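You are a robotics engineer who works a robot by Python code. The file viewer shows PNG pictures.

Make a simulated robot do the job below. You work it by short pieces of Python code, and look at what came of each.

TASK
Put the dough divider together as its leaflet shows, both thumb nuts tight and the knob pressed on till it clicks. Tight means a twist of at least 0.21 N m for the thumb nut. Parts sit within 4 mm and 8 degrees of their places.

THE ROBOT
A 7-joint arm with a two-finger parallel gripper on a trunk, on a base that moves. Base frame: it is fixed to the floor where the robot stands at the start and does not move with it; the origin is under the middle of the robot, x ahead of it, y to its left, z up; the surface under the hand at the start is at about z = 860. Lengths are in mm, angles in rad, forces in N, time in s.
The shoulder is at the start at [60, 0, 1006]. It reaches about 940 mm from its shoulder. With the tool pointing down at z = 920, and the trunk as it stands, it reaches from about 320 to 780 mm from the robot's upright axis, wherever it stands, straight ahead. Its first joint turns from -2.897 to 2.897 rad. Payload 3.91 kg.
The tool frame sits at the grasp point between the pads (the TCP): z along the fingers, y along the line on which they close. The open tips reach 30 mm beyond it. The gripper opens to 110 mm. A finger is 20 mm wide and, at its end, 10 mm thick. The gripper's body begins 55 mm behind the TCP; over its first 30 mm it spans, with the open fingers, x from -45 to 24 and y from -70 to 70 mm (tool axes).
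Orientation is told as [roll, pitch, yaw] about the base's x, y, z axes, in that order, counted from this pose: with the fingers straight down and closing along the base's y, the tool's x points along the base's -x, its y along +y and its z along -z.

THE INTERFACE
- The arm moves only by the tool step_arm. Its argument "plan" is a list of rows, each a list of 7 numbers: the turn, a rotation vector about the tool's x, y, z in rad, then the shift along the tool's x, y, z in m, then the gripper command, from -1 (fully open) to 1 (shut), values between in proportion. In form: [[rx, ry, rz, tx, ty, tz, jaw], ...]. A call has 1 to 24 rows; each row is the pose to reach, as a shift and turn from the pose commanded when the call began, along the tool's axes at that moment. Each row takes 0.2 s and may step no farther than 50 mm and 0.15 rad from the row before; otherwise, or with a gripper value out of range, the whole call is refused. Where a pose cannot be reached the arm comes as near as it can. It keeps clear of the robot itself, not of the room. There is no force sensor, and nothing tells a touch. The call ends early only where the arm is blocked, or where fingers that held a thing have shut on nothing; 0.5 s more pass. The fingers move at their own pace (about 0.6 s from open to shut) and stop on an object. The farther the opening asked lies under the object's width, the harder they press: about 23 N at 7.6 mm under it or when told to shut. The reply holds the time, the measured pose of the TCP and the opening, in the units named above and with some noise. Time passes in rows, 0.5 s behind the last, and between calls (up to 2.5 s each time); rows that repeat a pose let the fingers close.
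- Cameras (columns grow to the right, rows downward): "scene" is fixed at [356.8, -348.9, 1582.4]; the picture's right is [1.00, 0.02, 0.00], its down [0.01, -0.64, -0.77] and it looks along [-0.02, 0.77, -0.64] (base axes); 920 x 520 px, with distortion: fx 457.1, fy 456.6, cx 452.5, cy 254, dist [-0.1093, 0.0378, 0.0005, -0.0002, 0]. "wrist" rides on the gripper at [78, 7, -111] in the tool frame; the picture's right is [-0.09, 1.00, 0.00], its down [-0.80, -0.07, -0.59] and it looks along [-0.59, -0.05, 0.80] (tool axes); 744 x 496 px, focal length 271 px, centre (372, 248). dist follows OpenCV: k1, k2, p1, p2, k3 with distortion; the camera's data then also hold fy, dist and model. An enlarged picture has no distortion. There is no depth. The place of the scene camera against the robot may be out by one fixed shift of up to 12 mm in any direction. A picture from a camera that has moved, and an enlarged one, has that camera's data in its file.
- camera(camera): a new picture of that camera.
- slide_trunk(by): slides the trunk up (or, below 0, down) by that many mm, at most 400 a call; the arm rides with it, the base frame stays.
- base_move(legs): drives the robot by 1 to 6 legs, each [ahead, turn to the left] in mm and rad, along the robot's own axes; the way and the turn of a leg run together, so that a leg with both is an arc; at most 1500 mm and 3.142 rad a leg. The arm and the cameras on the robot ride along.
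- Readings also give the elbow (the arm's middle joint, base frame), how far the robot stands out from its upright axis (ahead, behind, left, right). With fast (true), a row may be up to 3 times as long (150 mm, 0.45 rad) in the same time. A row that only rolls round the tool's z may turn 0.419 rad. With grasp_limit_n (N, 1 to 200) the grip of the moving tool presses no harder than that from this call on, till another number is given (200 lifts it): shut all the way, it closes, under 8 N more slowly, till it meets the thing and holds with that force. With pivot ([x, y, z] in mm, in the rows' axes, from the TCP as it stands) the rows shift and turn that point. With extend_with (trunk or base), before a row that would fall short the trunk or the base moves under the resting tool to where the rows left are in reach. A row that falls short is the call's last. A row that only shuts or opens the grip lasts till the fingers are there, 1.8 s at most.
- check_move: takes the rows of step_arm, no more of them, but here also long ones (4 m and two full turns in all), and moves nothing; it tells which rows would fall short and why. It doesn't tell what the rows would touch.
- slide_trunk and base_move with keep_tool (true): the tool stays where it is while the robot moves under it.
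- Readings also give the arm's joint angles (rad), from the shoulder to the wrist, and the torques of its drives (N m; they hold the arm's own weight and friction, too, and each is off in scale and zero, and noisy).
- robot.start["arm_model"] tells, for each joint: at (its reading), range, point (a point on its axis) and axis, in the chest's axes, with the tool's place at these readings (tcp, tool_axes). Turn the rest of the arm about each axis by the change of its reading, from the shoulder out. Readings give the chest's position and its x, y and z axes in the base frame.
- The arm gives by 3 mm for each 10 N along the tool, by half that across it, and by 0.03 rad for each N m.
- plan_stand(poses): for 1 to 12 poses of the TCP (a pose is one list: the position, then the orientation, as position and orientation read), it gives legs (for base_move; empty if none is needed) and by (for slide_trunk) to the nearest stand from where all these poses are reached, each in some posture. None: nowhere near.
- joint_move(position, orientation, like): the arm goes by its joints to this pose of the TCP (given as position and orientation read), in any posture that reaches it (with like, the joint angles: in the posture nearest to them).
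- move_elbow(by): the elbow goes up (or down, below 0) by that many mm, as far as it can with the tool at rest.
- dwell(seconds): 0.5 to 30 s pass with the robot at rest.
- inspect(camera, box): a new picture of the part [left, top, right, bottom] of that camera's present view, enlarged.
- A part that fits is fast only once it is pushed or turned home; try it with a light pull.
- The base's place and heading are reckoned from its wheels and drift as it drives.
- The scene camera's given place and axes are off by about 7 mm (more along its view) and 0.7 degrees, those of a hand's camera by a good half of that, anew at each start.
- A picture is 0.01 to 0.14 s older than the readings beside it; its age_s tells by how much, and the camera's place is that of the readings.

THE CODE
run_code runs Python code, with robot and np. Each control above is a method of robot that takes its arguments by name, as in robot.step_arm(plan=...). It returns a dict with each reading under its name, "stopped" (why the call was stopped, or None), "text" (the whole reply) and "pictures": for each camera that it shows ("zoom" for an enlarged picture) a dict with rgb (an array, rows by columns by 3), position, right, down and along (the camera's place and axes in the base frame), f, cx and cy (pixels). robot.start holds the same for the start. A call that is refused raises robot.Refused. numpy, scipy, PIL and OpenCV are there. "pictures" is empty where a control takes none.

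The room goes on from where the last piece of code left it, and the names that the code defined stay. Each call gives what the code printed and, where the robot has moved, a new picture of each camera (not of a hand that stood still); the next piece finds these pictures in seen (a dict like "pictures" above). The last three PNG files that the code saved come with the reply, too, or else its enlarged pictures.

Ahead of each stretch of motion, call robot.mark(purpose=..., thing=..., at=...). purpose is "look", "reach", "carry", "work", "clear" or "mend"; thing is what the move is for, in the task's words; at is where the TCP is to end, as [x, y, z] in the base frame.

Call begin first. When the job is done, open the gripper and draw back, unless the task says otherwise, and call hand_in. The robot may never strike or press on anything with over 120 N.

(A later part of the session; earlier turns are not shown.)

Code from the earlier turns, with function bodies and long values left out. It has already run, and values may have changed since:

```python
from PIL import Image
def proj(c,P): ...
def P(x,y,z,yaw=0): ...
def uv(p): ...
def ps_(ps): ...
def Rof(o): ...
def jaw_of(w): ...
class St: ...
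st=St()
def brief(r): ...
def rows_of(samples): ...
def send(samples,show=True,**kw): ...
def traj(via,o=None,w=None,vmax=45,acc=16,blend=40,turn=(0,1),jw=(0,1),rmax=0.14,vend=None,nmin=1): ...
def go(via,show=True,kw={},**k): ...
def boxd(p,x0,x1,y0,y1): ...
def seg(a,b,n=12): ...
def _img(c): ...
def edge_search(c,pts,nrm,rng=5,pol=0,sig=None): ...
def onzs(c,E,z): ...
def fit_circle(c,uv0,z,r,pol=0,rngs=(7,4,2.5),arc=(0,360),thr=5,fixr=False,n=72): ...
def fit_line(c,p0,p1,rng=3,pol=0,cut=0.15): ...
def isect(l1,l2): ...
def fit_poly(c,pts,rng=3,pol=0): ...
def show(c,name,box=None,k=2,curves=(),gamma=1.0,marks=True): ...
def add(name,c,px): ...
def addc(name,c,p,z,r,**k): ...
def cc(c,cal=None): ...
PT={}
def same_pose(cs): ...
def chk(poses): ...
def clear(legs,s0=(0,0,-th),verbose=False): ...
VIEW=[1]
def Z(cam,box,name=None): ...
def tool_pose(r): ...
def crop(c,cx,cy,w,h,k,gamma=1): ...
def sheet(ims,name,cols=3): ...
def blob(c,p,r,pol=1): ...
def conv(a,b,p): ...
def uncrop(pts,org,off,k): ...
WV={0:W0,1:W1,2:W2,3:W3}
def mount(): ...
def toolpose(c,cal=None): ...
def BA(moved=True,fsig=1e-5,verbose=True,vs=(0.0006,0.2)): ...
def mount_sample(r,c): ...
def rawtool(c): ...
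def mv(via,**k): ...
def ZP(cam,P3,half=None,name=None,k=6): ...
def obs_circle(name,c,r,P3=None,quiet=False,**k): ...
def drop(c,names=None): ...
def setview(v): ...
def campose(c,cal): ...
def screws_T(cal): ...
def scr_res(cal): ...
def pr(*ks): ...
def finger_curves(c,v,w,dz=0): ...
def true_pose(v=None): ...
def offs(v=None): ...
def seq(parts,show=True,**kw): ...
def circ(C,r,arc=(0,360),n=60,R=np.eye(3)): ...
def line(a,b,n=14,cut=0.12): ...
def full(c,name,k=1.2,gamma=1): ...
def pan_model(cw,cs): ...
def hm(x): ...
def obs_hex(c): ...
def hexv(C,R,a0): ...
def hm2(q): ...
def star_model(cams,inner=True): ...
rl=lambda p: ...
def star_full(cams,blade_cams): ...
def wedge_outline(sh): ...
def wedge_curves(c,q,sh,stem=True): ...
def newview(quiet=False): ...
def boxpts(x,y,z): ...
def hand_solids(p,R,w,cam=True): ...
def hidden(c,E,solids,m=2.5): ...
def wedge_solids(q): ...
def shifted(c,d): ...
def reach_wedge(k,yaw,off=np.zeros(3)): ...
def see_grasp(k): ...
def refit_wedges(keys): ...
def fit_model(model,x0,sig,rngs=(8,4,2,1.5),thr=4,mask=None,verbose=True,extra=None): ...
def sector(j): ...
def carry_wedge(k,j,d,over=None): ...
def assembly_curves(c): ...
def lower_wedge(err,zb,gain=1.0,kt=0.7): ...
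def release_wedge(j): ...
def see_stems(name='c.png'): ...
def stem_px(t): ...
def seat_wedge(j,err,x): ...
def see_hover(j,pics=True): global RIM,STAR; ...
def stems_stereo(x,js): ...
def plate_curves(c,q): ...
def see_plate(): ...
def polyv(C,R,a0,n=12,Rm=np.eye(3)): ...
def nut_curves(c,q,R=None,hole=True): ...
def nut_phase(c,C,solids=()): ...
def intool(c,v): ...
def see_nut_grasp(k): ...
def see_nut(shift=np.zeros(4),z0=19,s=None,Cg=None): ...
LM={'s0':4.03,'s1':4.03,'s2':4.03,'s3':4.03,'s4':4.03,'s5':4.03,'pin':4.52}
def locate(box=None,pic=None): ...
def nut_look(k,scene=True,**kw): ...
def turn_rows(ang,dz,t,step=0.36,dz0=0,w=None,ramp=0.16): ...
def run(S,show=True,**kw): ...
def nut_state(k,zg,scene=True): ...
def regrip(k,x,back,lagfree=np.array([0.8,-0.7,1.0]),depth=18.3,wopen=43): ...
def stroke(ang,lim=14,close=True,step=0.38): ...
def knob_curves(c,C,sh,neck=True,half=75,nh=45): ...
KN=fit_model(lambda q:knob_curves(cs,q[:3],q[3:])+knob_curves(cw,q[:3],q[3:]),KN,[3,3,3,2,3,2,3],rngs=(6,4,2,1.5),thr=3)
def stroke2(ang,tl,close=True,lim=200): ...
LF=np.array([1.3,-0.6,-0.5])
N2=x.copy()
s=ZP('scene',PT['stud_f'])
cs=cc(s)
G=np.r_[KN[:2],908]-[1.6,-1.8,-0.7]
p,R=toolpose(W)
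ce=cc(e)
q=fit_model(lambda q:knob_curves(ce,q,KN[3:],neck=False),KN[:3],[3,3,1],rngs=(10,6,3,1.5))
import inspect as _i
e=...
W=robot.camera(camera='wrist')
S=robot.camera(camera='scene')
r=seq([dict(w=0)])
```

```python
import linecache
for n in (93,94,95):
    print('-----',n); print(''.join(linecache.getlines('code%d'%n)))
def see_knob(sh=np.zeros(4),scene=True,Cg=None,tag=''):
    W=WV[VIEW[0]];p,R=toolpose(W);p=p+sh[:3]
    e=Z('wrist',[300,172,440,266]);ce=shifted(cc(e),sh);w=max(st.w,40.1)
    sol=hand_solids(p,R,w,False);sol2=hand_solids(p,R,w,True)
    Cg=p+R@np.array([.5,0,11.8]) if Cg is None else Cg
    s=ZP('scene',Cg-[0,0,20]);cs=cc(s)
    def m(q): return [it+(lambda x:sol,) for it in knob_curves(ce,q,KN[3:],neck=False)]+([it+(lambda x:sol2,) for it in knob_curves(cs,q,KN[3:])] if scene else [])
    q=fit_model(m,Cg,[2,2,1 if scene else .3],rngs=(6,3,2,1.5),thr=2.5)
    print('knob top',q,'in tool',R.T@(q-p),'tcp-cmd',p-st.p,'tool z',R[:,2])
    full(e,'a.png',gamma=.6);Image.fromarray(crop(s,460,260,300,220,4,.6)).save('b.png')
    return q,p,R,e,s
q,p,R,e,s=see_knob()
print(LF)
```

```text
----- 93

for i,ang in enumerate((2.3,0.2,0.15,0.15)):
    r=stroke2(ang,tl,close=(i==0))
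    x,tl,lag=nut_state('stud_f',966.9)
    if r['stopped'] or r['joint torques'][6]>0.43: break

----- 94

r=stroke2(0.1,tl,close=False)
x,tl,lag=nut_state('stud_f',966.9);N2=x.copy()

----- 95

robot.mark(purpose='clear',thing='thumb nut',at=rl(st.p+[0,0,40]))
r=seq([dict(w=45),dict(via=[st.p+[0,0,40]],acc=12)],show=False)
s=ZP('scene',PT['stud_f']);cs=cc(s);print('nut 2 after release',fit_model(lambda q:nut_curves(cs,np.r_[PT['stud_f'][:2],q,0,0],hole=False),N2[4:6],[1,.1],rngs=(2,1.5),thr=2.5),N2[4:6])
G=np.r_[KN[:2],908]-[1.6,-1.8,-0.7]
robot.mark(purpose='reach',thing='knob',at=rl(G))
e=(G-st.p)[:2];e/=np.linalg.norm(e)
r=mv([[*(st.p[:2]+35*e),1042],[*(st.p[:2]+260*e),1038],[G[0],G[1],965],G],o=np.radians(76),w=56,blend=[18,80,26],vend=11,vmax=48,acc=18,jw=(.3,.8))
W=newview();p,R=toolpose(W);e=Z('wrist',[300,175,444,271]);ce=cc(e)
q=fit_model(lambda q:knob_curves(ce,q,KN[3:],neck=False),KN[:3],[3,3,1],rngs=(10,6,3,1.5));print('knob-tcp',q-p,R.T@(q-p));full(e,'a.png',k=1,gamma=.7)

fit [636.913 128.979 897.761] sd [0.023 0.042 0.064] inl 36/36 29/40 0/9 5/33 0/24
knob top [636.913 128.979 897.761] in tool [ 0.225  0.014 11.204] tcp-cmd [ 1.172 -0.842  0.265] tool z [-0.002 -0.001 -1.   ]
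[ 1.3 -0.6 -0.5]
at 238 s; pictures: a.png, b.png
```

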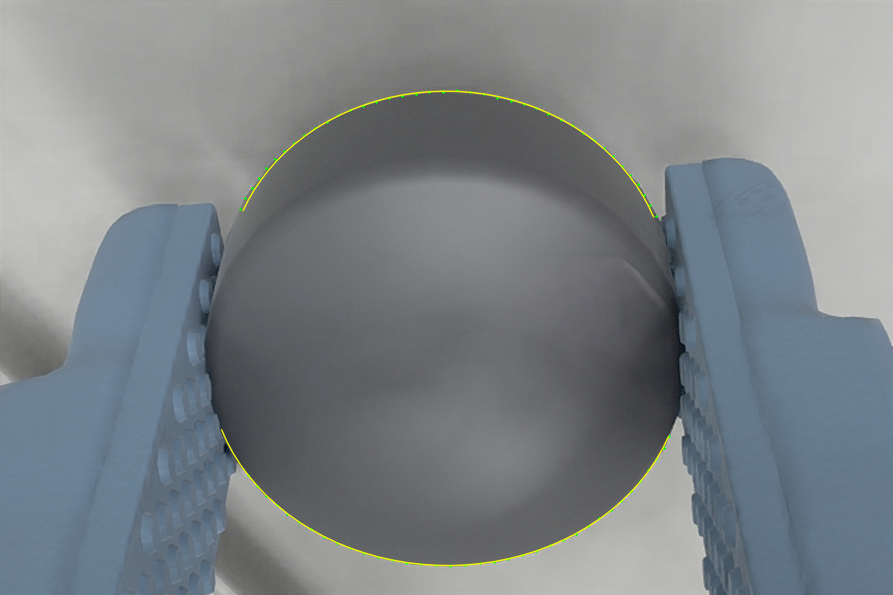

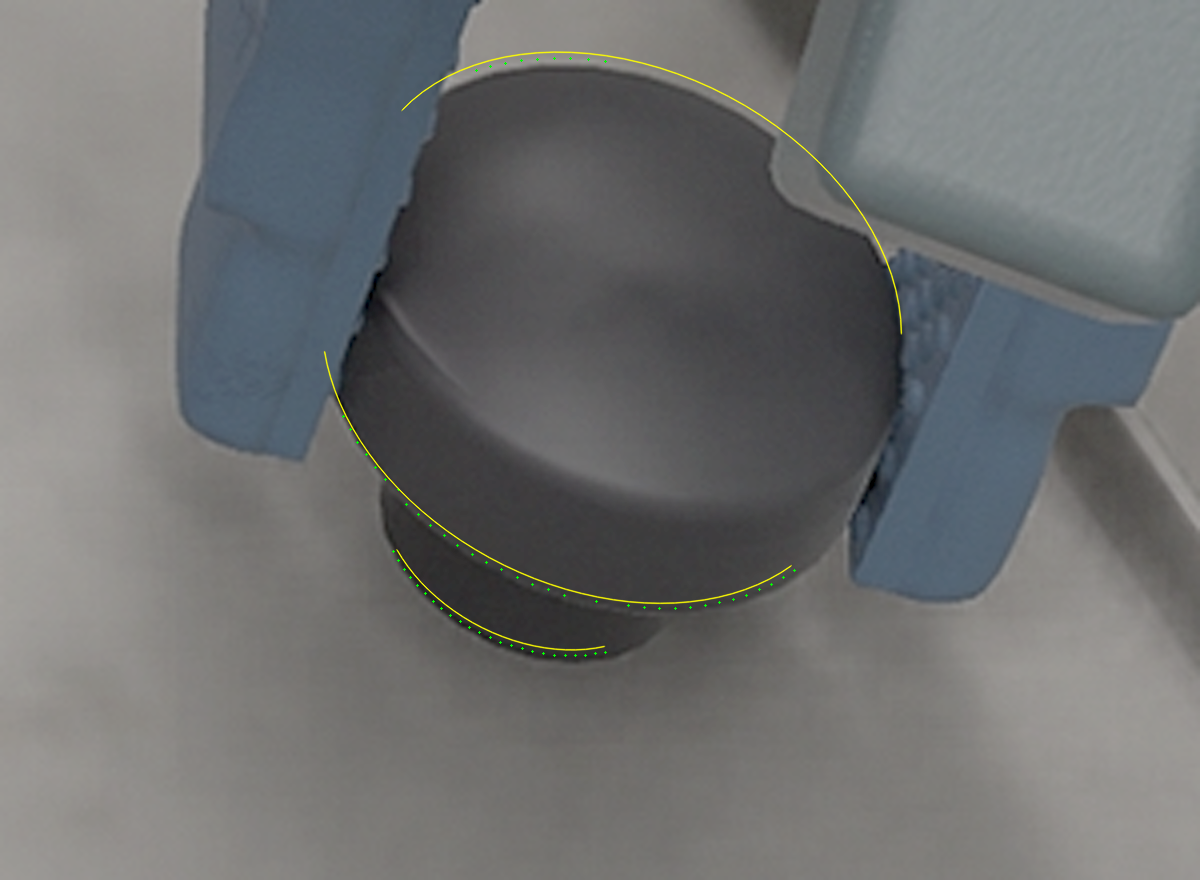

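```python
G=np.r_[PT['pin'][:2],1041.5]-np.array([1.4,-0.5,-0.4])
G[:2]-=(R@np.array([.3,0,0]))[:2]
print(PT['pin'],G)
robot.mark(purpose='carry',thing='knob',at=rl(np.r_[PT['pin'][:2],1023.4]))
e_=(G-st.p)[:2];e_/=np.linalg.norm(e_)
r=mv([[*st.p[:2],975],[*(G[:2]-300*e_),1060],[G[0],G[1],1064],G],blend=[30,80,18],vmax=48,acc=16)
LM0=dict(LM);LM.pop('pin',None)
sh=locate(pic='c.png')
q,p,R,e,s=see_knob(sh)
print('knob-pin',q-PT['pin'],'bottom above pin',q[2]-KN[6]-PT['pin'][2])
```

```text
[362.051 824.781 989.875] [ 360.725  825.571 1041.9  ]
stopped None t 242.0 pos [362.9, 824.5, 1041.2] ori [0.002, 0.003, 1.323] w 40.1 
  q [-0.473, 0.869, 0.452, 1.264, -0.384, 1.094, -0.065] tau [1.28, -22.99, 3.07, -5.57, -0.04, -0.07, 0.06] chest [-21.2, 270.8, 1157.0]
view 96 read-cmd [ 3.062 -1.586 -0.009] [ 0.001  0.002 -0.004]
fit [-0.551 -0.965 -0.456  0.001] sd [0.023 0.024 0.076 0.   ] inl 30/30 30/30 30/30
fit [ 363.072  822.686 1030.428] sd [0.02  0.028 0.033] inl 36/36 30/40 14/27 27/35 23/24
knob top [ 363.072  822.686 1030.428] in tool [ 0.338  0.063 11.008] tcp-cmd [ 2.511 -2.552 -0.464] tool z [-0.002 -0.002 -1.   ]
knob-pin [ 1.02  -2.094 40.553] bottom above pin 6.399343511615484
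at 242 s; pictures: scene, wrist, c.png, a.png, b.png
```

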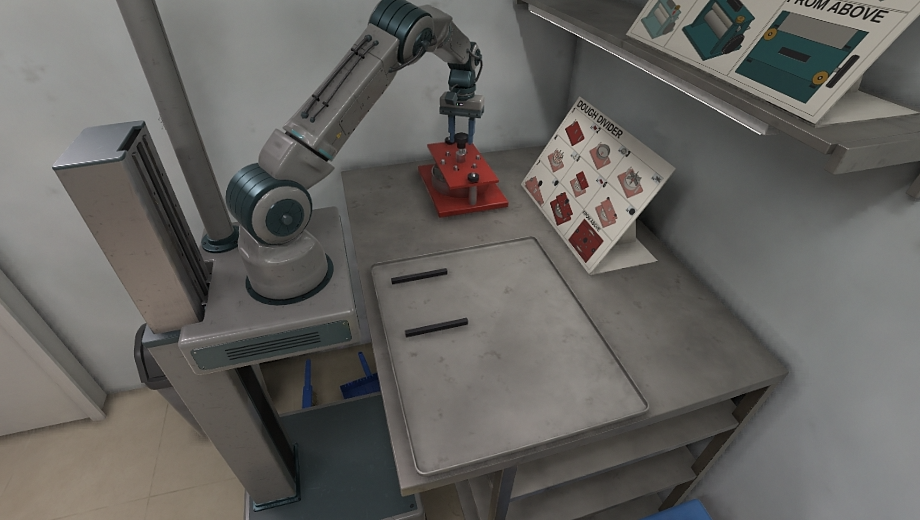

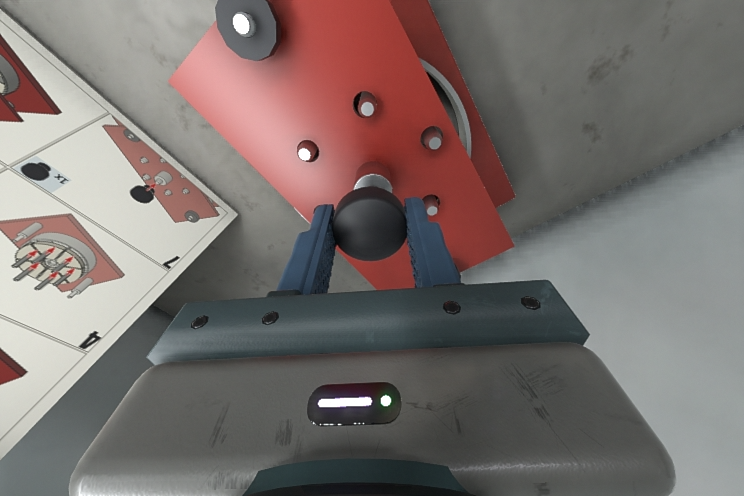

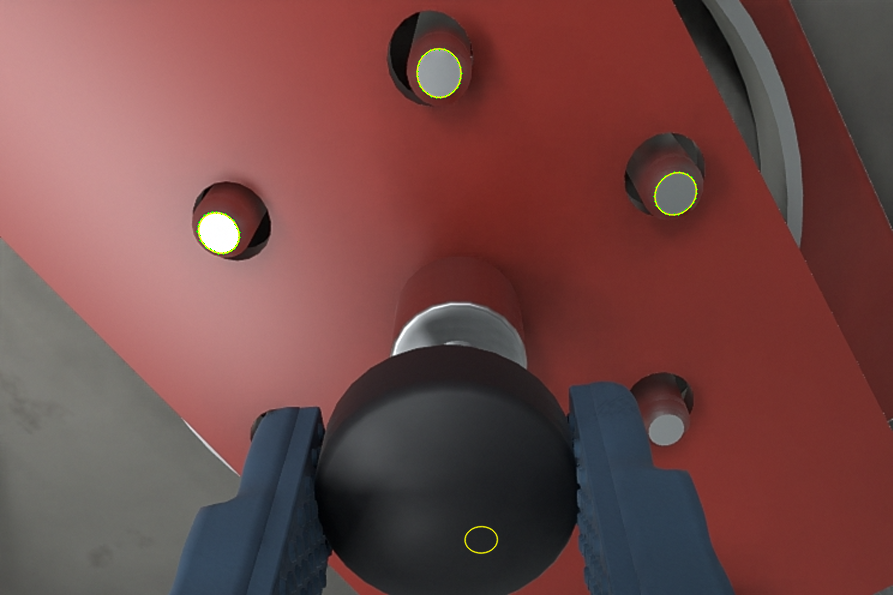

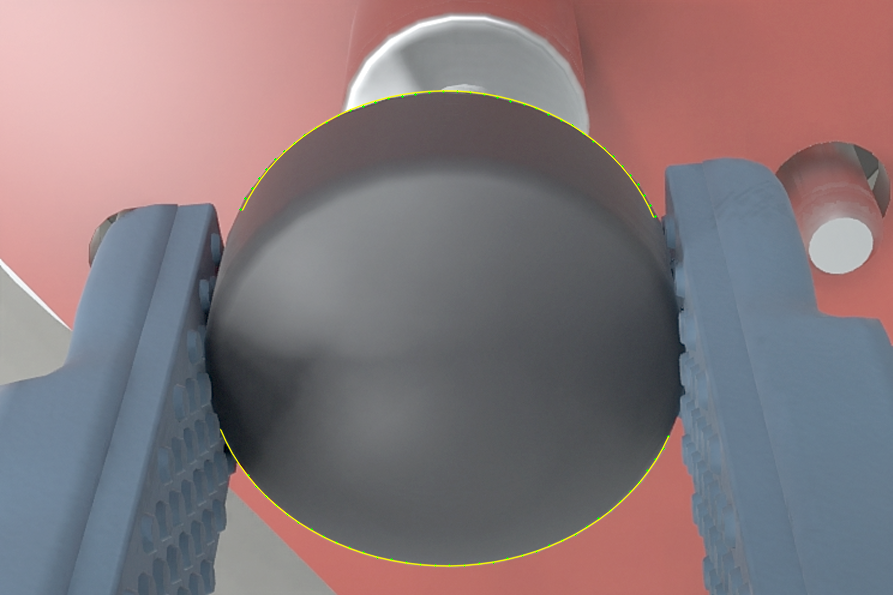

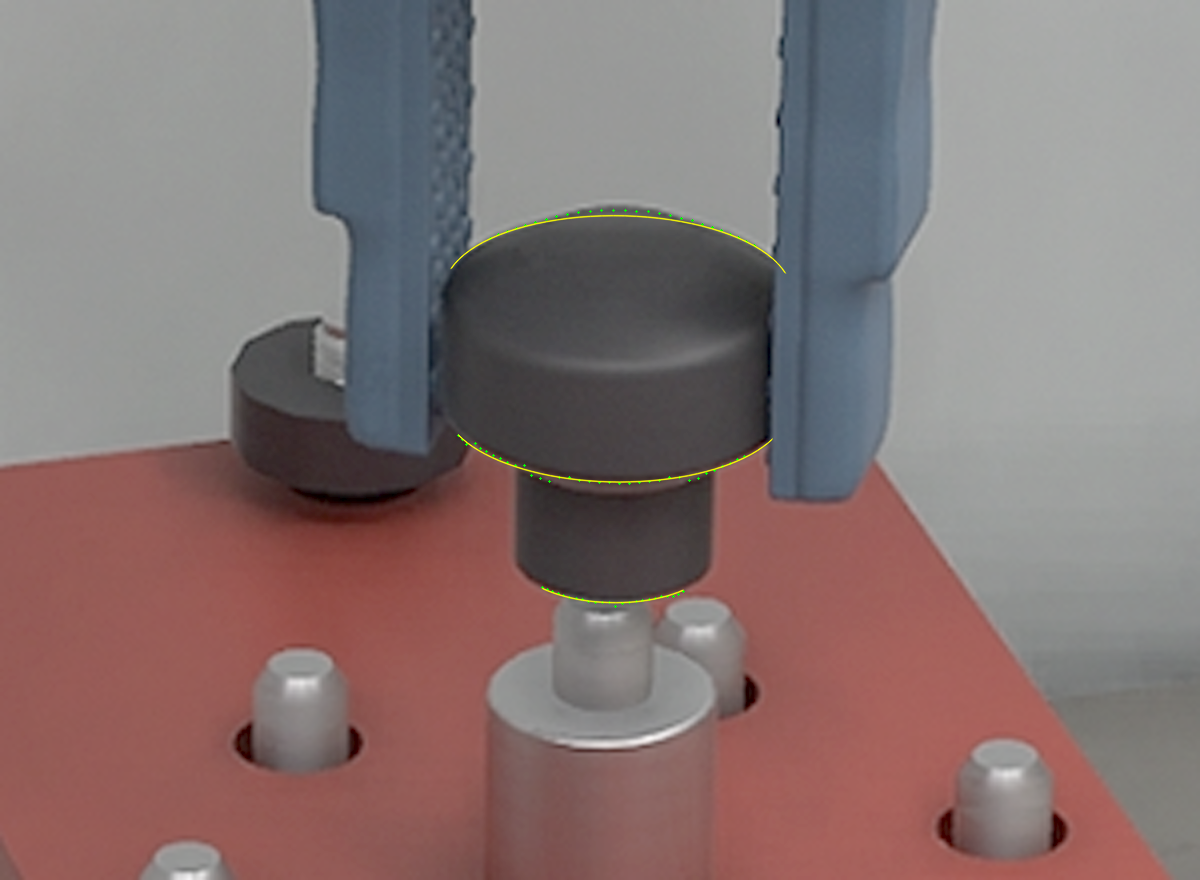

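```python
r=mv([st.p+[-1.0,1.7,-2.0],st.p+[-1.0,1.7,-5.4]],blend=[1],acc=4)
sh=locate()
q,p,R,e,s=see_knob(sh)
print('knob-pin',q-PT['pin'],'bottom above pin',q[2]-KN[6]-PT['pin'][2])
```

```text
stopped None t 242.9 pos [361.0, 826.5, 1035.1] ori [0.002, 0.004, 1.326] w 40.1 
  q [-0.478, 0.88, 0.45, 1.262, -0.387, 1.089, -0.061] tau [0.4, -23.15, 3.13, -6.22, -0.04, 0.01, 0.02] chest [-21.2, 270.8, 1157.0]
view 97 read-cmd [ 2.164 -1.035 -1.381] [ 0.002  0.004 -0.002]
fit [-0.379 -1.259  0.776 -0.   ] sd [0.023 0.023 0.074 0.   ] inl 30/30 30/30 30/30
fit [ 361.455  824.661 1024.756] sd [0.019 0.026 0.031] inl 36/36 28/40 15/27 27/35 24/24
knob top [ 361.455  824.661 1024.756] in tool [ 0.279 -0.051 11.139] tcp-cmd [ 1.785 -2.294 -0.605] tool z [-0.003 -0.003 -1.   ]
knob-pin [-0.596 -0.119 34.881] bottom above pin 0.7273150330585167
at 243 s; pictures: scene, wrist, a.png, b.png
```

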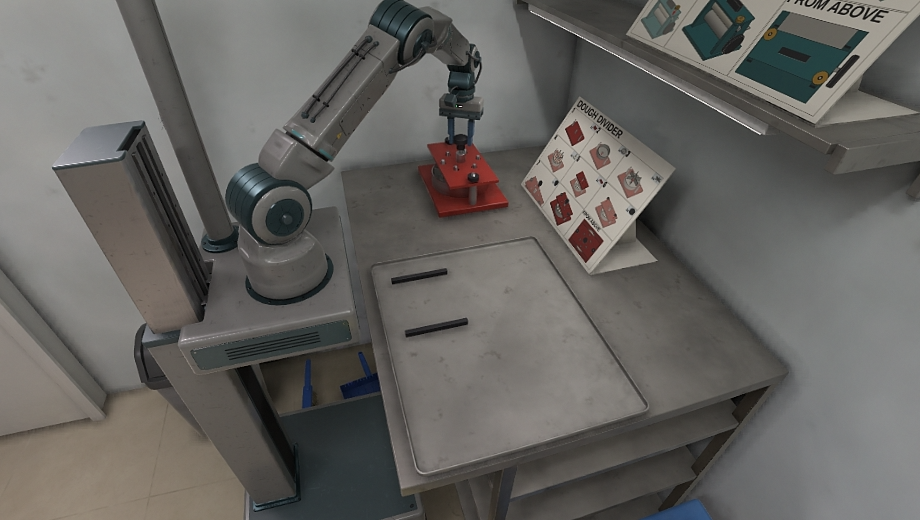

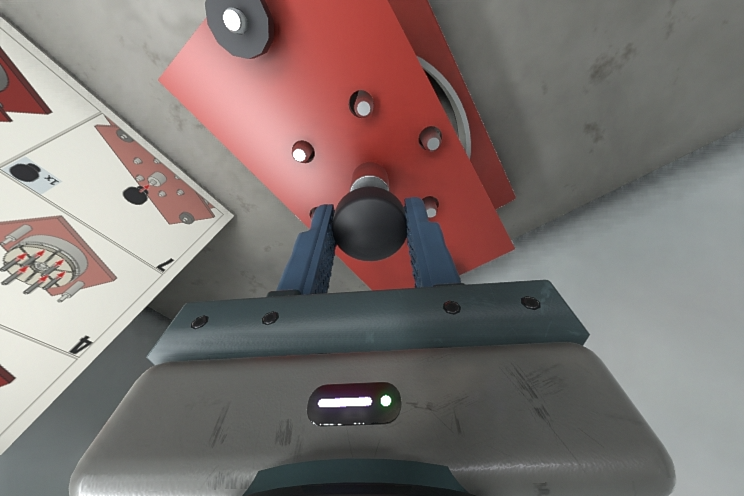

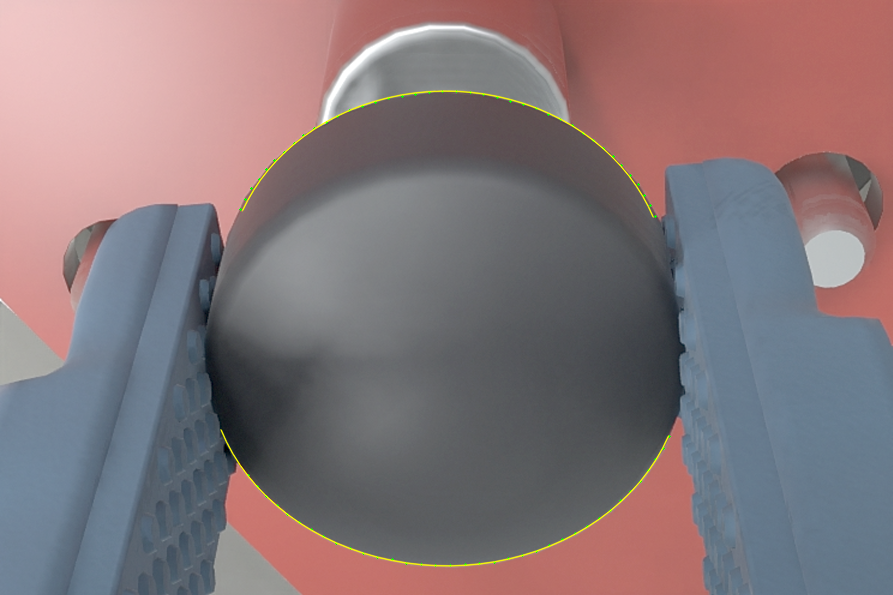

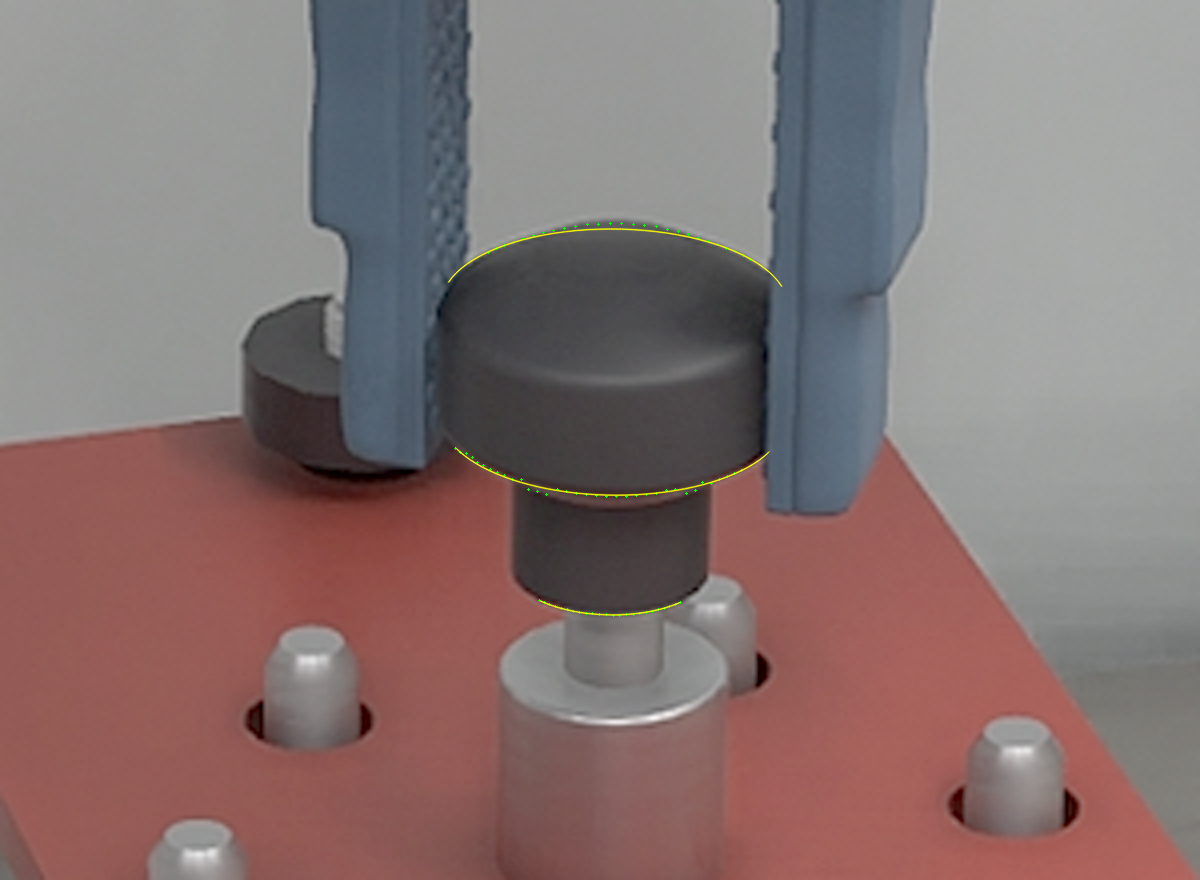

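```python
ZK0=st.p[2];TAU0=np.array(r['joint torques'])
robot.mark(purpose='work',thing='knob',at=rl(np.r_[PT['pin'][:2],1022.7]))
r=mv([st.p+[0.2,0,-18.5]],acc=3,vmax=5)
sh=locate()
q,p,R,e,s=see_knob(sh)
print('knob-pin',q-PT['pin'],'bottom',q[2]-KN[6],'dtau',np.array(r['joint torques'])-TAU0)
```

```text
stopped None t 244.1 pos [361.5, 826.5, 1023.2] ori [0.0, 0.002, 1.326] w 40.1 
  q [-0.483, 0.895, 0.442, 1.267, -0.394, 1.063, -0.058] tau [-0.34, -17.52, 2.62, -3.08, 0.11, -0.47, 0.14] chest [-20.2, 269.9, 1156.7]
view 98 read-cmd [ 1.939 -1.482  5.308] [-0.001  0.001 -0.002]
fit [ 0.1   -1.015 -0.058 -0.   ] sd [0.022 0.023 0.066 0.   ] inl 1/1 30/30 30/30 30/30
fit [ 362.002  824.503 1012.099] sd [0.02  0.029 0.039] inl 36/36 30/40 13/26 20/35 0/24
knob top [ 362.002  824.503 1012.099] in tool [ 0.242 -0.092 11.152] tcp-cmd [ 2.039 -2.496  5.25 ] tool z [ 0.001 -0.001 -1.   ]
knob-pin [-0.05  -0.277 22.223] bottom 977.944972724809 dtau [-0.74  5.63 -0.51  3.14  0.15 -0.48  0.12]
at 244 s; pictures: scene, wrist, a.png, b.png
```

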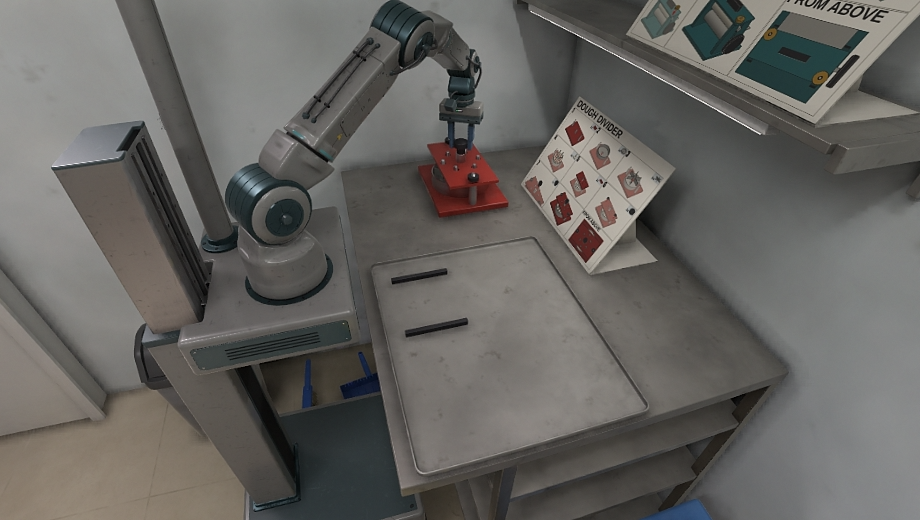

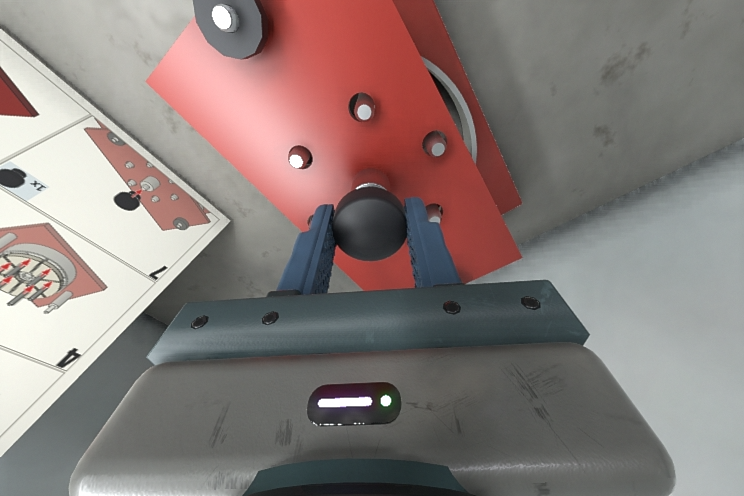

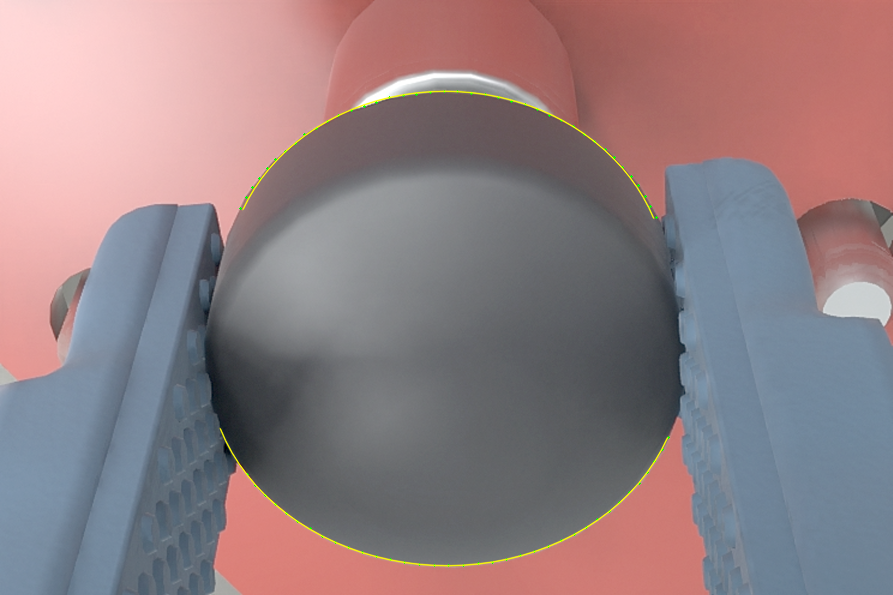

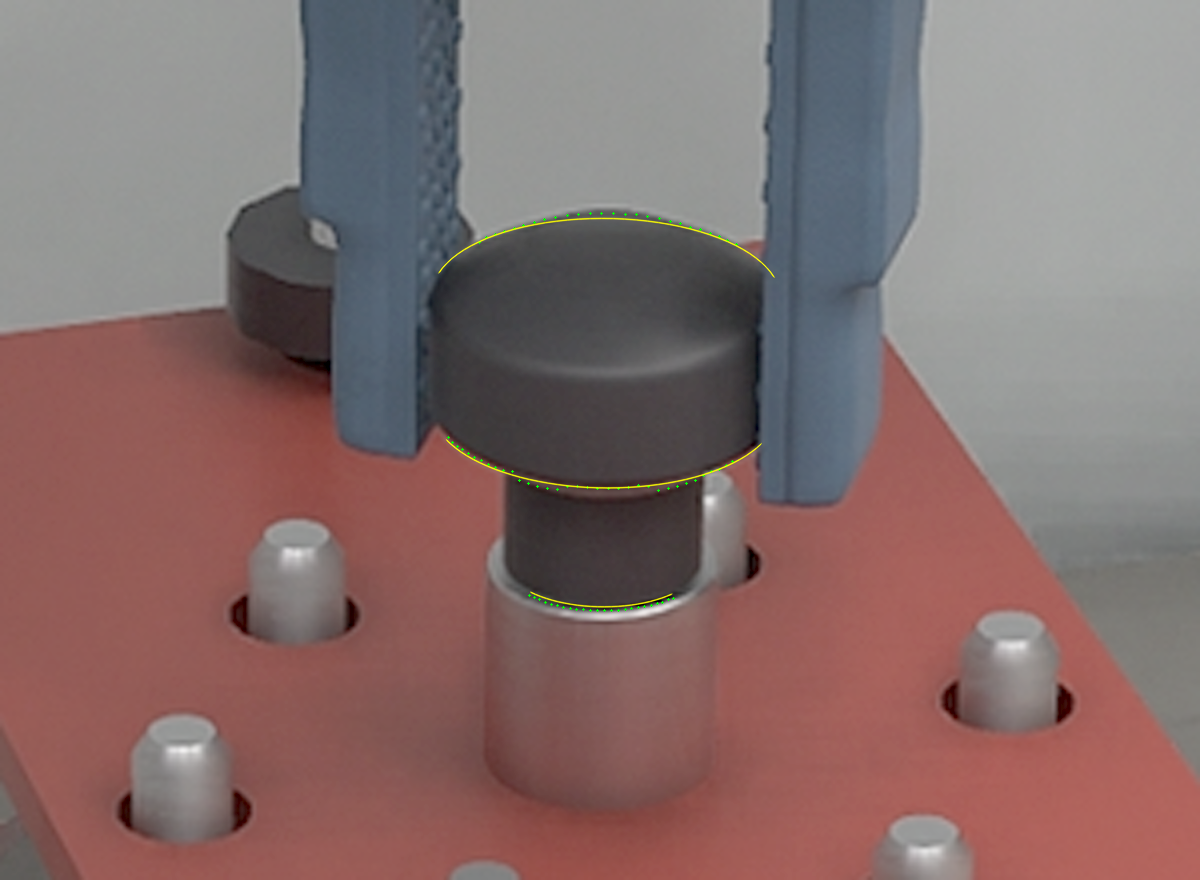

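```python
def avgscene(P,n=5):
    L=[ZP('scene',P) for _ in range(n)];s=L[0];s['rgb']=np.mean([l['rgb'].astype(float) for l in L],0).round().astype(np.uint8);return s
PB=np.r_[PT['pin'][:2],978.]
sP=avgscene(PB);cs=cc(sP);u=proj(cs,PB)[0];print(u)
Image.fromarray(crop(sP,u[0],u[1]-5,100,70,11,.8)).save('a.png')
g=sP['rgb'].astype(float).mean(2)
col=g[int(u[1])-10:int(u[1])+24,int(u[0])-3:int(u[0])+5].mean(1);print(np.round(col),int(u[1])-10)
a=np.degrees(np.arctan2(*(cs['position']-PB)[[1,0]]));ar=np.radians(a)
for R_,z in ((11.87,977.4),(11.87,977.9),(14,977.4),(13.8,977.4)):
    print(R_,z,proj(cs,np.r_[PB[:2]+R_*np.array([np.cos(ar),np.sin(ar)]),z]))
print({k:v for k,v in PT.items() if k in('pin','boss')})
for i in range(3):
    rr=robot.camera(camera='wrist');print([k for k in rr.keys()] if i==0 else '')
```

```text
[460.34  265.119]
[ 17.  18.  20.  20.  21.  21.  23.  23.  24.  24.  25.  25.  24.  25.  24.  24.  24.  24.  24.  24.  23.  24.  26.  41. 177. 152.  37.  66.  63.
  62.  61.  61.  61.  61.] 255
11.87 977.4 [[460.129 277.895]]
11.87 977.9 [[460.145 276.935]]
14 977.4 [[460.094 280.   ]]
13.8 977.4 [[460.097 279.802]]
{'boss': array([292.937, 349.19 , 908.37 ]), 'pin': array([362.051, 824.781, 989.875])}
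['stopped', 'text', 'taken', 'pictures']
at 244 s; pictures: a.png
```

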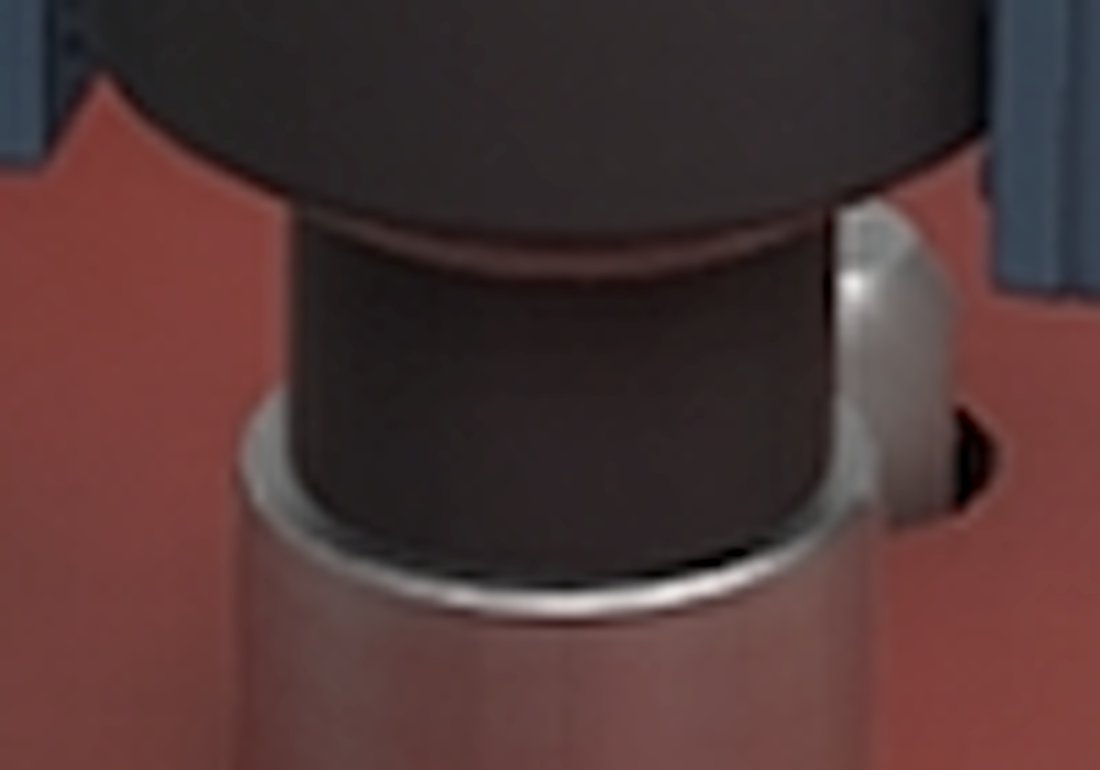

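```python
AM=robot.start['arm_model'];print(AM.keys() if isinstance(AM,dict) else type(AM));print(str(AM)[:1500])
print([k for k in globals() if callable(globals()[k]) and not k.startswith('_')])
```

```text
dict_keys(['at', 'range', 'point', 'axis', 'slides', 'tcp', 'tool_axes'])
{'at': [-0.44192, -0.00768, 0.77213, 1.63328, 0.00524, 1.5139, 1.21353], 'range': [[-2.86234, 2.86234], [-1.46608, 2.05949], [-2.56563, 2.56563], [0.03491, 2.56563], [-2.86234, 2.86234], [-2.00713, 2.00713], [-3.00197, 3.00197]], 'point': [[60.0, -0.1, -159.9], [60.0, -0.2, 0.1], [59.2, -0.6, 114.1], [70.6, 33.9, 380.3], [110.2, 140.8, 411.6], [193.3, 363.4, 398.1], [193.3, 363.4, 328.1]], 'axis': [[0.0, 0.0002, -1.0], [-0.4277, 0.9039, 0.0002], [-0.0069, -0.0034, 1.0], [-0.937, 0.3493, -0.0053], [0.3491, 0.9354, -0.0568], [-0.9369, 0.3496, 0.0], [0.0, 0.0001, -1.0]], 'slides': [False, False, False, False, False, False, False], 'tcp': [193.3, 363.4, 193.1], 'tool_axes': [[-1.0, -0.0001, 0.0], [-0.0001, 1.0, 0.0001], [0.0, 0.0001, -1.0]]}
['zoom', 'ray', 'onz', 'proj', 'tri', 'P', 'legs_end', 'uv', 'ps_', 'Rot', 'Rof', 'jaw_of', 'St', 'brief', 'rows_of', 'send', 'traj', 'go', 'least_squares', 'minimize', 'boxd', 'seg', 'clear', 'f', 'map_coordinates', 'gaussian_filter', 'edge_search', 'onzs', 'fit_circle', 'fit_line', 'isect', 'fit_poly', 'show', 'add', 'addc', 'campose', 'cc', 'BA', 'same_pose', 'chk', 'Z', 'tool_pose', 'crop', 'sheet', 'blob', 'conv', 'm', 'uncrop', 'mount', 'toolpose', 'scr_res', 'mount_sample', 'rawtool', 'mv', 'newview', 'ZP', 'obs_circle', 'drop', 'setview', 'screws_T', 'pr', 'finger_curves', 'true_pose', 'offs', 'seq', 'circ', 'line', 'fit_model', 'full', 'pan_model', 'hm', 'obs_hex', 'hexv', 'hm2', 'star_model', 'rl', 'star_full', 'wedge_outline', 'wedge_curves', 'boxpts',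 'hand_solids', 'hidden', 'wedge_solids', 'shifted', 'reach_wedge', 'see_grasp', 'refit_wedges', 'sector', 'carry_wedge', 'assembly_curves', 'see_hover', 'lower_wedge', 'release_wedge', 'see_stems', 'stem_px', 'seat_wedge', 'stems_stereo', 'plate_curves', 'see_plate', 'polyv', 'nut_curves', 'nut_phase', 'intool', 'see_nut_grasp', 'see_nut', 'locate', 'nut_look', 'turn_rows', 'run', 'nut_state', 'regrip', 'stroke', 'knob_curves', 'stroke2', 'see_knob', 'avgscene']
at 244 s; pictures: none, as the robot has not moved
```

```python
from scipy.spatial.transform import Rotation as SR
def jac(r):
    qj=np.array(r['joint angles'])-AM['at'];Pj=np.array(AM['point'],float);Aj=np.array(AM['axis'],float);T=np.array(AM['tcp'],float)
    for i in range(7):
        Ri=SR.from_rotvec(Aj[i]/np.linalg.norm(Aj[i])*qj[i]).as_matrix()
        Pj[i+1:]=(Pj[i+1:]-Pj[i])@Ri.T+Pj[i];Aj[i+1:]=Aj[i+1:]@Ri.T;T=Ri@(T-Pj[i])+Pj[i]
    Cx=np.array(r['chest axes']);c0=np.array(r['chest position'])
    Pj=Pj@Cx+c0;Aj=Aj@Cx;T=T@Cx+c0
    return np.cross(Aj,(T-[0,0,40]-Pj)/1000),T
def force(r,tau0=None):
    J,T=jac(r);d=np.array(r['joint torques'])-(TAU0 if tau0 is None else tau0);w=1/np.array([.6,.8,.4,.5,.12,.12,.1])
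    F=np.linalg.lstsq(-J*w[:,None],d*w,rcond=None)[0];return F
J,T=jac(r);print(T,J,force(r))
```

```text
[ 362.939  826.065 1023.819] [[ 0.539 -0.326 -0.   ]
 [-0.123 -0.122 -0.61 ]
 [-0.432  0.3    0.12 ]
 [-0.276 -0.28  -0.302]
 [-0.204  0.064 -0.   ]
 [-0.073 -0.234 -0.   ]
 [-0.     0.    -0.   ]] [ 0.215 -2.008 10.496]
at 244 s; pictures: none, as the robot has not moved
```

```python
q1=q.copy();sP1=sP
r=mv([st.p+[0,0,-5]],acc=3,vmax=4)
sh=locate()
q,p,R,e,s=see_knob(sh)
print('knob-pin',q-PT['pin'],'bottom',q[2]-KN[6],'moved',q-q1,'F',force(r))
sP=avgscene(PB);g=sP['rgb'].astype(float).mean(2)
print(np.round(g[255:289,457:465].mean(1)))
def topedge(s):
    g=s['rgb'].astype(float).mean(2)[160:200,455:467].mean(1);d=-np.diff(g);i=d.argmax();w=np.clip(d[i-2:i+3],0,None);return 160.5+(w*np.arange(i-2,i+3)).sum()/w.sum()
print('dome edge px',topedge(sP1),topedge(sP))
Image.fromarray(np.hstack([crop(x,460,235,130,150,4,.8) for x in (sP1,sP)])).save('a.png')
```

```text
stopped None t 245.0 pos [361.5, 826.4, 1023.1] ori [-0.003, -0.001, 1.324] w 40.1 
  q [-0.483, 0.897, 0.442, 1.267, -0.394, 1.059, -0.056] tau [-0.39, -11.75, 1.76, -0.52, 0.1, -0.66, 0.14] chest [-21.8, 269.3, 1157.0]
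view 99 read-cmd [ 2.926 -1.463  9.867] [-0.003 -0.001 -0.002]
fit [-0.998 -1.012  0.291 -0.   ] sd [0.023 0.024 0.067 0.   ] inl 30/30 30/30 30/30
fit [ 361.941  824.53  1012.058] sd [0.021 0.031 0.042] inl 36/36 32/40 13/26 18/35 0/24
knob top [ 361.941  824.53  1012.058] in tool [ 0.249 -0.116 11.1  ] tcp-cmd [ 1.927 -2.475 10.158] tool z [ 0.003  0.    -1.   ]
knob-pin [-0.11  -0.25  22.183] bottom 977.9042244252927 moved [-0.061  0.027 -0.041] F [-0.007 -2.833 19.953]
[ 18.  18.  20.  20.  21.  21.  22.  22.  23.  23.  24.  24.  24.  24.  24.  24.  24.  24.  24.  24.  23.  24.  26.  40. 177. 152.  37.  66.  63.
  62.  61.  61.  61.  61.]
dome edge px 177.66482258679892 177.66660355925785
at 245 s; pictures: scene, wrist, b.png, a.png
```

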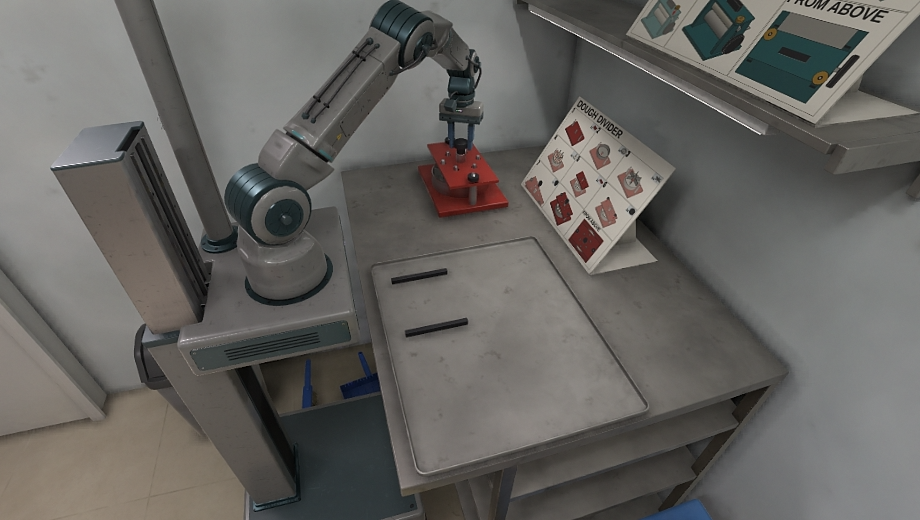

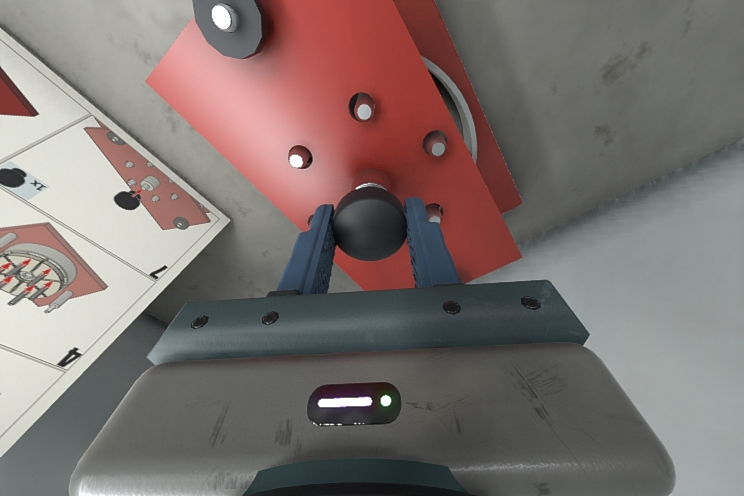

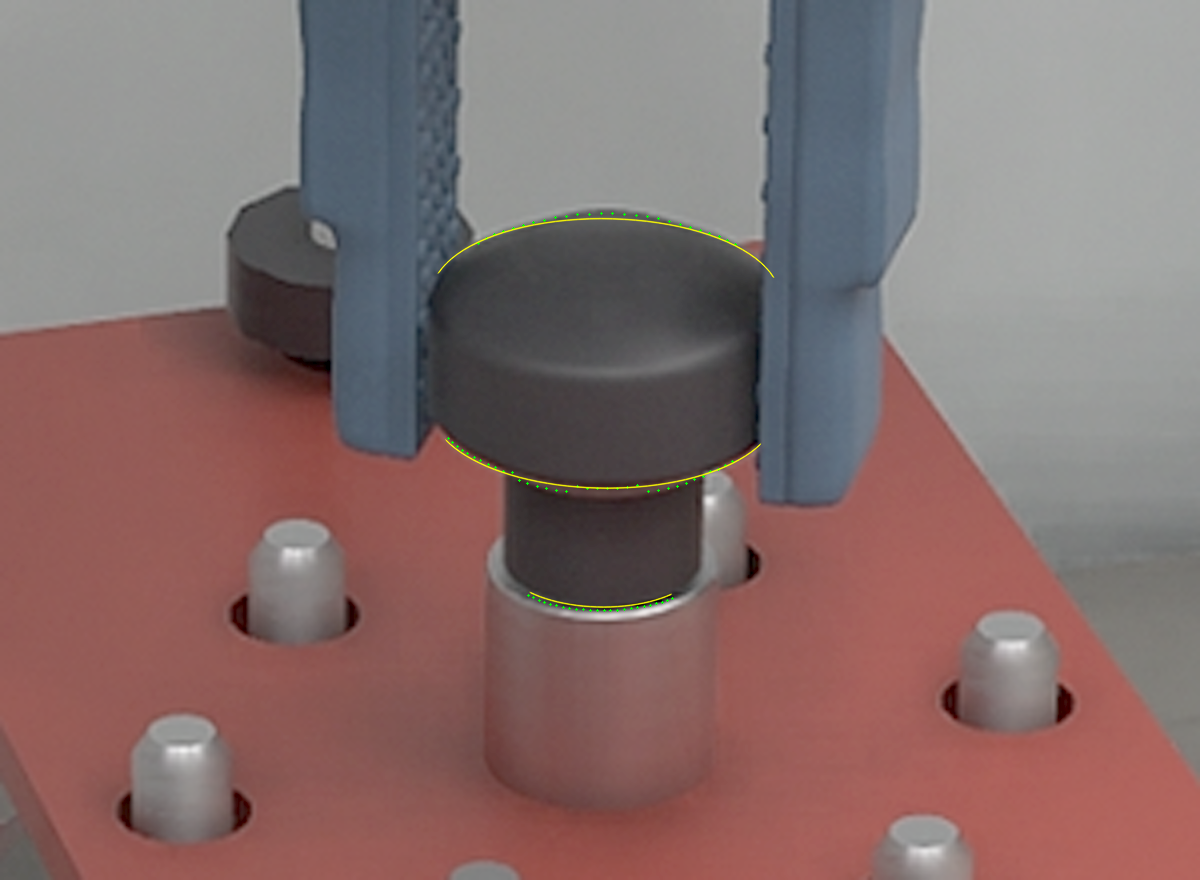

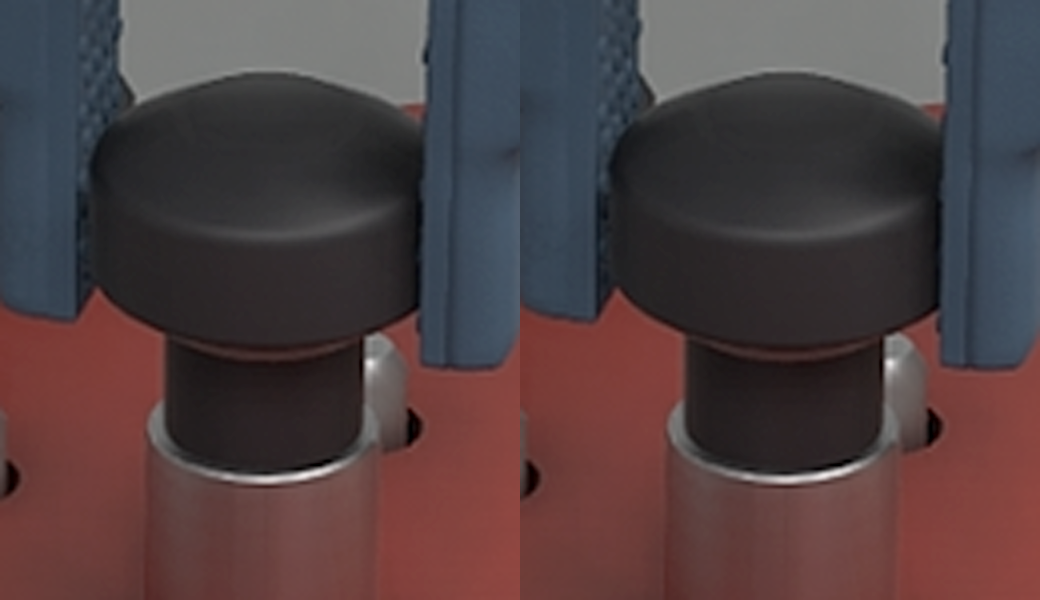

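```python
q2=q.copy();sP2=sP
r=mv([st.p+[0,0,13.6]],acc=4,vmax=5)
sh=locate()
q,p,R,e,s=see_knob(sh)
print('knob-pin',q-PT['pin'],'bottom',q[2]-KN[6],'moved',q-q2,'F',force(r))
sP=avgscene(PB);g=sP['rgb'].astype(float).mean(2)
print(np.round(g[255:289,457:465].mean(1)))
print('dome edge px',topedge(sP2),topedge(sP))
Image.fromarray(np.hstack([crop(x,460,235,130,150,4,.8) for x in (sP2,sP)])).save('a.png')
```

```text
stopped None t 246.0 pos [361.5, 826.6, 1023.1] ori [0.0, 0.005, 1.322] w 40.1 
  q [-0.483, 0.892, 0.44, 1.271, -0.393, 1.066, -0.056] tau [-0.84, -27.66, 5.62, -8.04, 0.58, -0.18, 0.05] chest [-19.7, 272.3, 1156.3]
view 100 read-cmd [ 2.432 -1.815 -3.625] [-0.002  0.005 -0.004]
fit [-0.267 -0.534  0.173  0.001] sd [0.022 0.023 0.067 0.   ] inl 30/30 30/30 30/30
fit [ 362.026  824.607 1012.009] sd [0.02  0.03  0.042] inl 36/36 30/40 14/27 19/35 0/24
knob top [ 362.026  824.607 1012.009] in tool [ 0.266  0.002 11.14 ] tcp-cmd [ 2.165 -2.349 -3.452] tool z [ 0.    -0.005 -1.   ]
knob-pin [-0.025 -0.174 22.134] bottom 977.8552048292073 moved [ 0.085  0.076 -0.049] F [ 2.413 -1.521 -7.392]
[ 18.  18.  20.  21.  21.  21.  22.  23.  24.  24.  25.  25.  25.  25.  25.  24.  24.  24.  25.  24.  22.  24.  27.  42. 177. 151.  37.  66.  63.
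  62.  61.  61.  61.  61.]
dome edge px 177.66660355925785 177.66489361702128
at 246 s; pictures: scene, wrist, b.png, a.png
```

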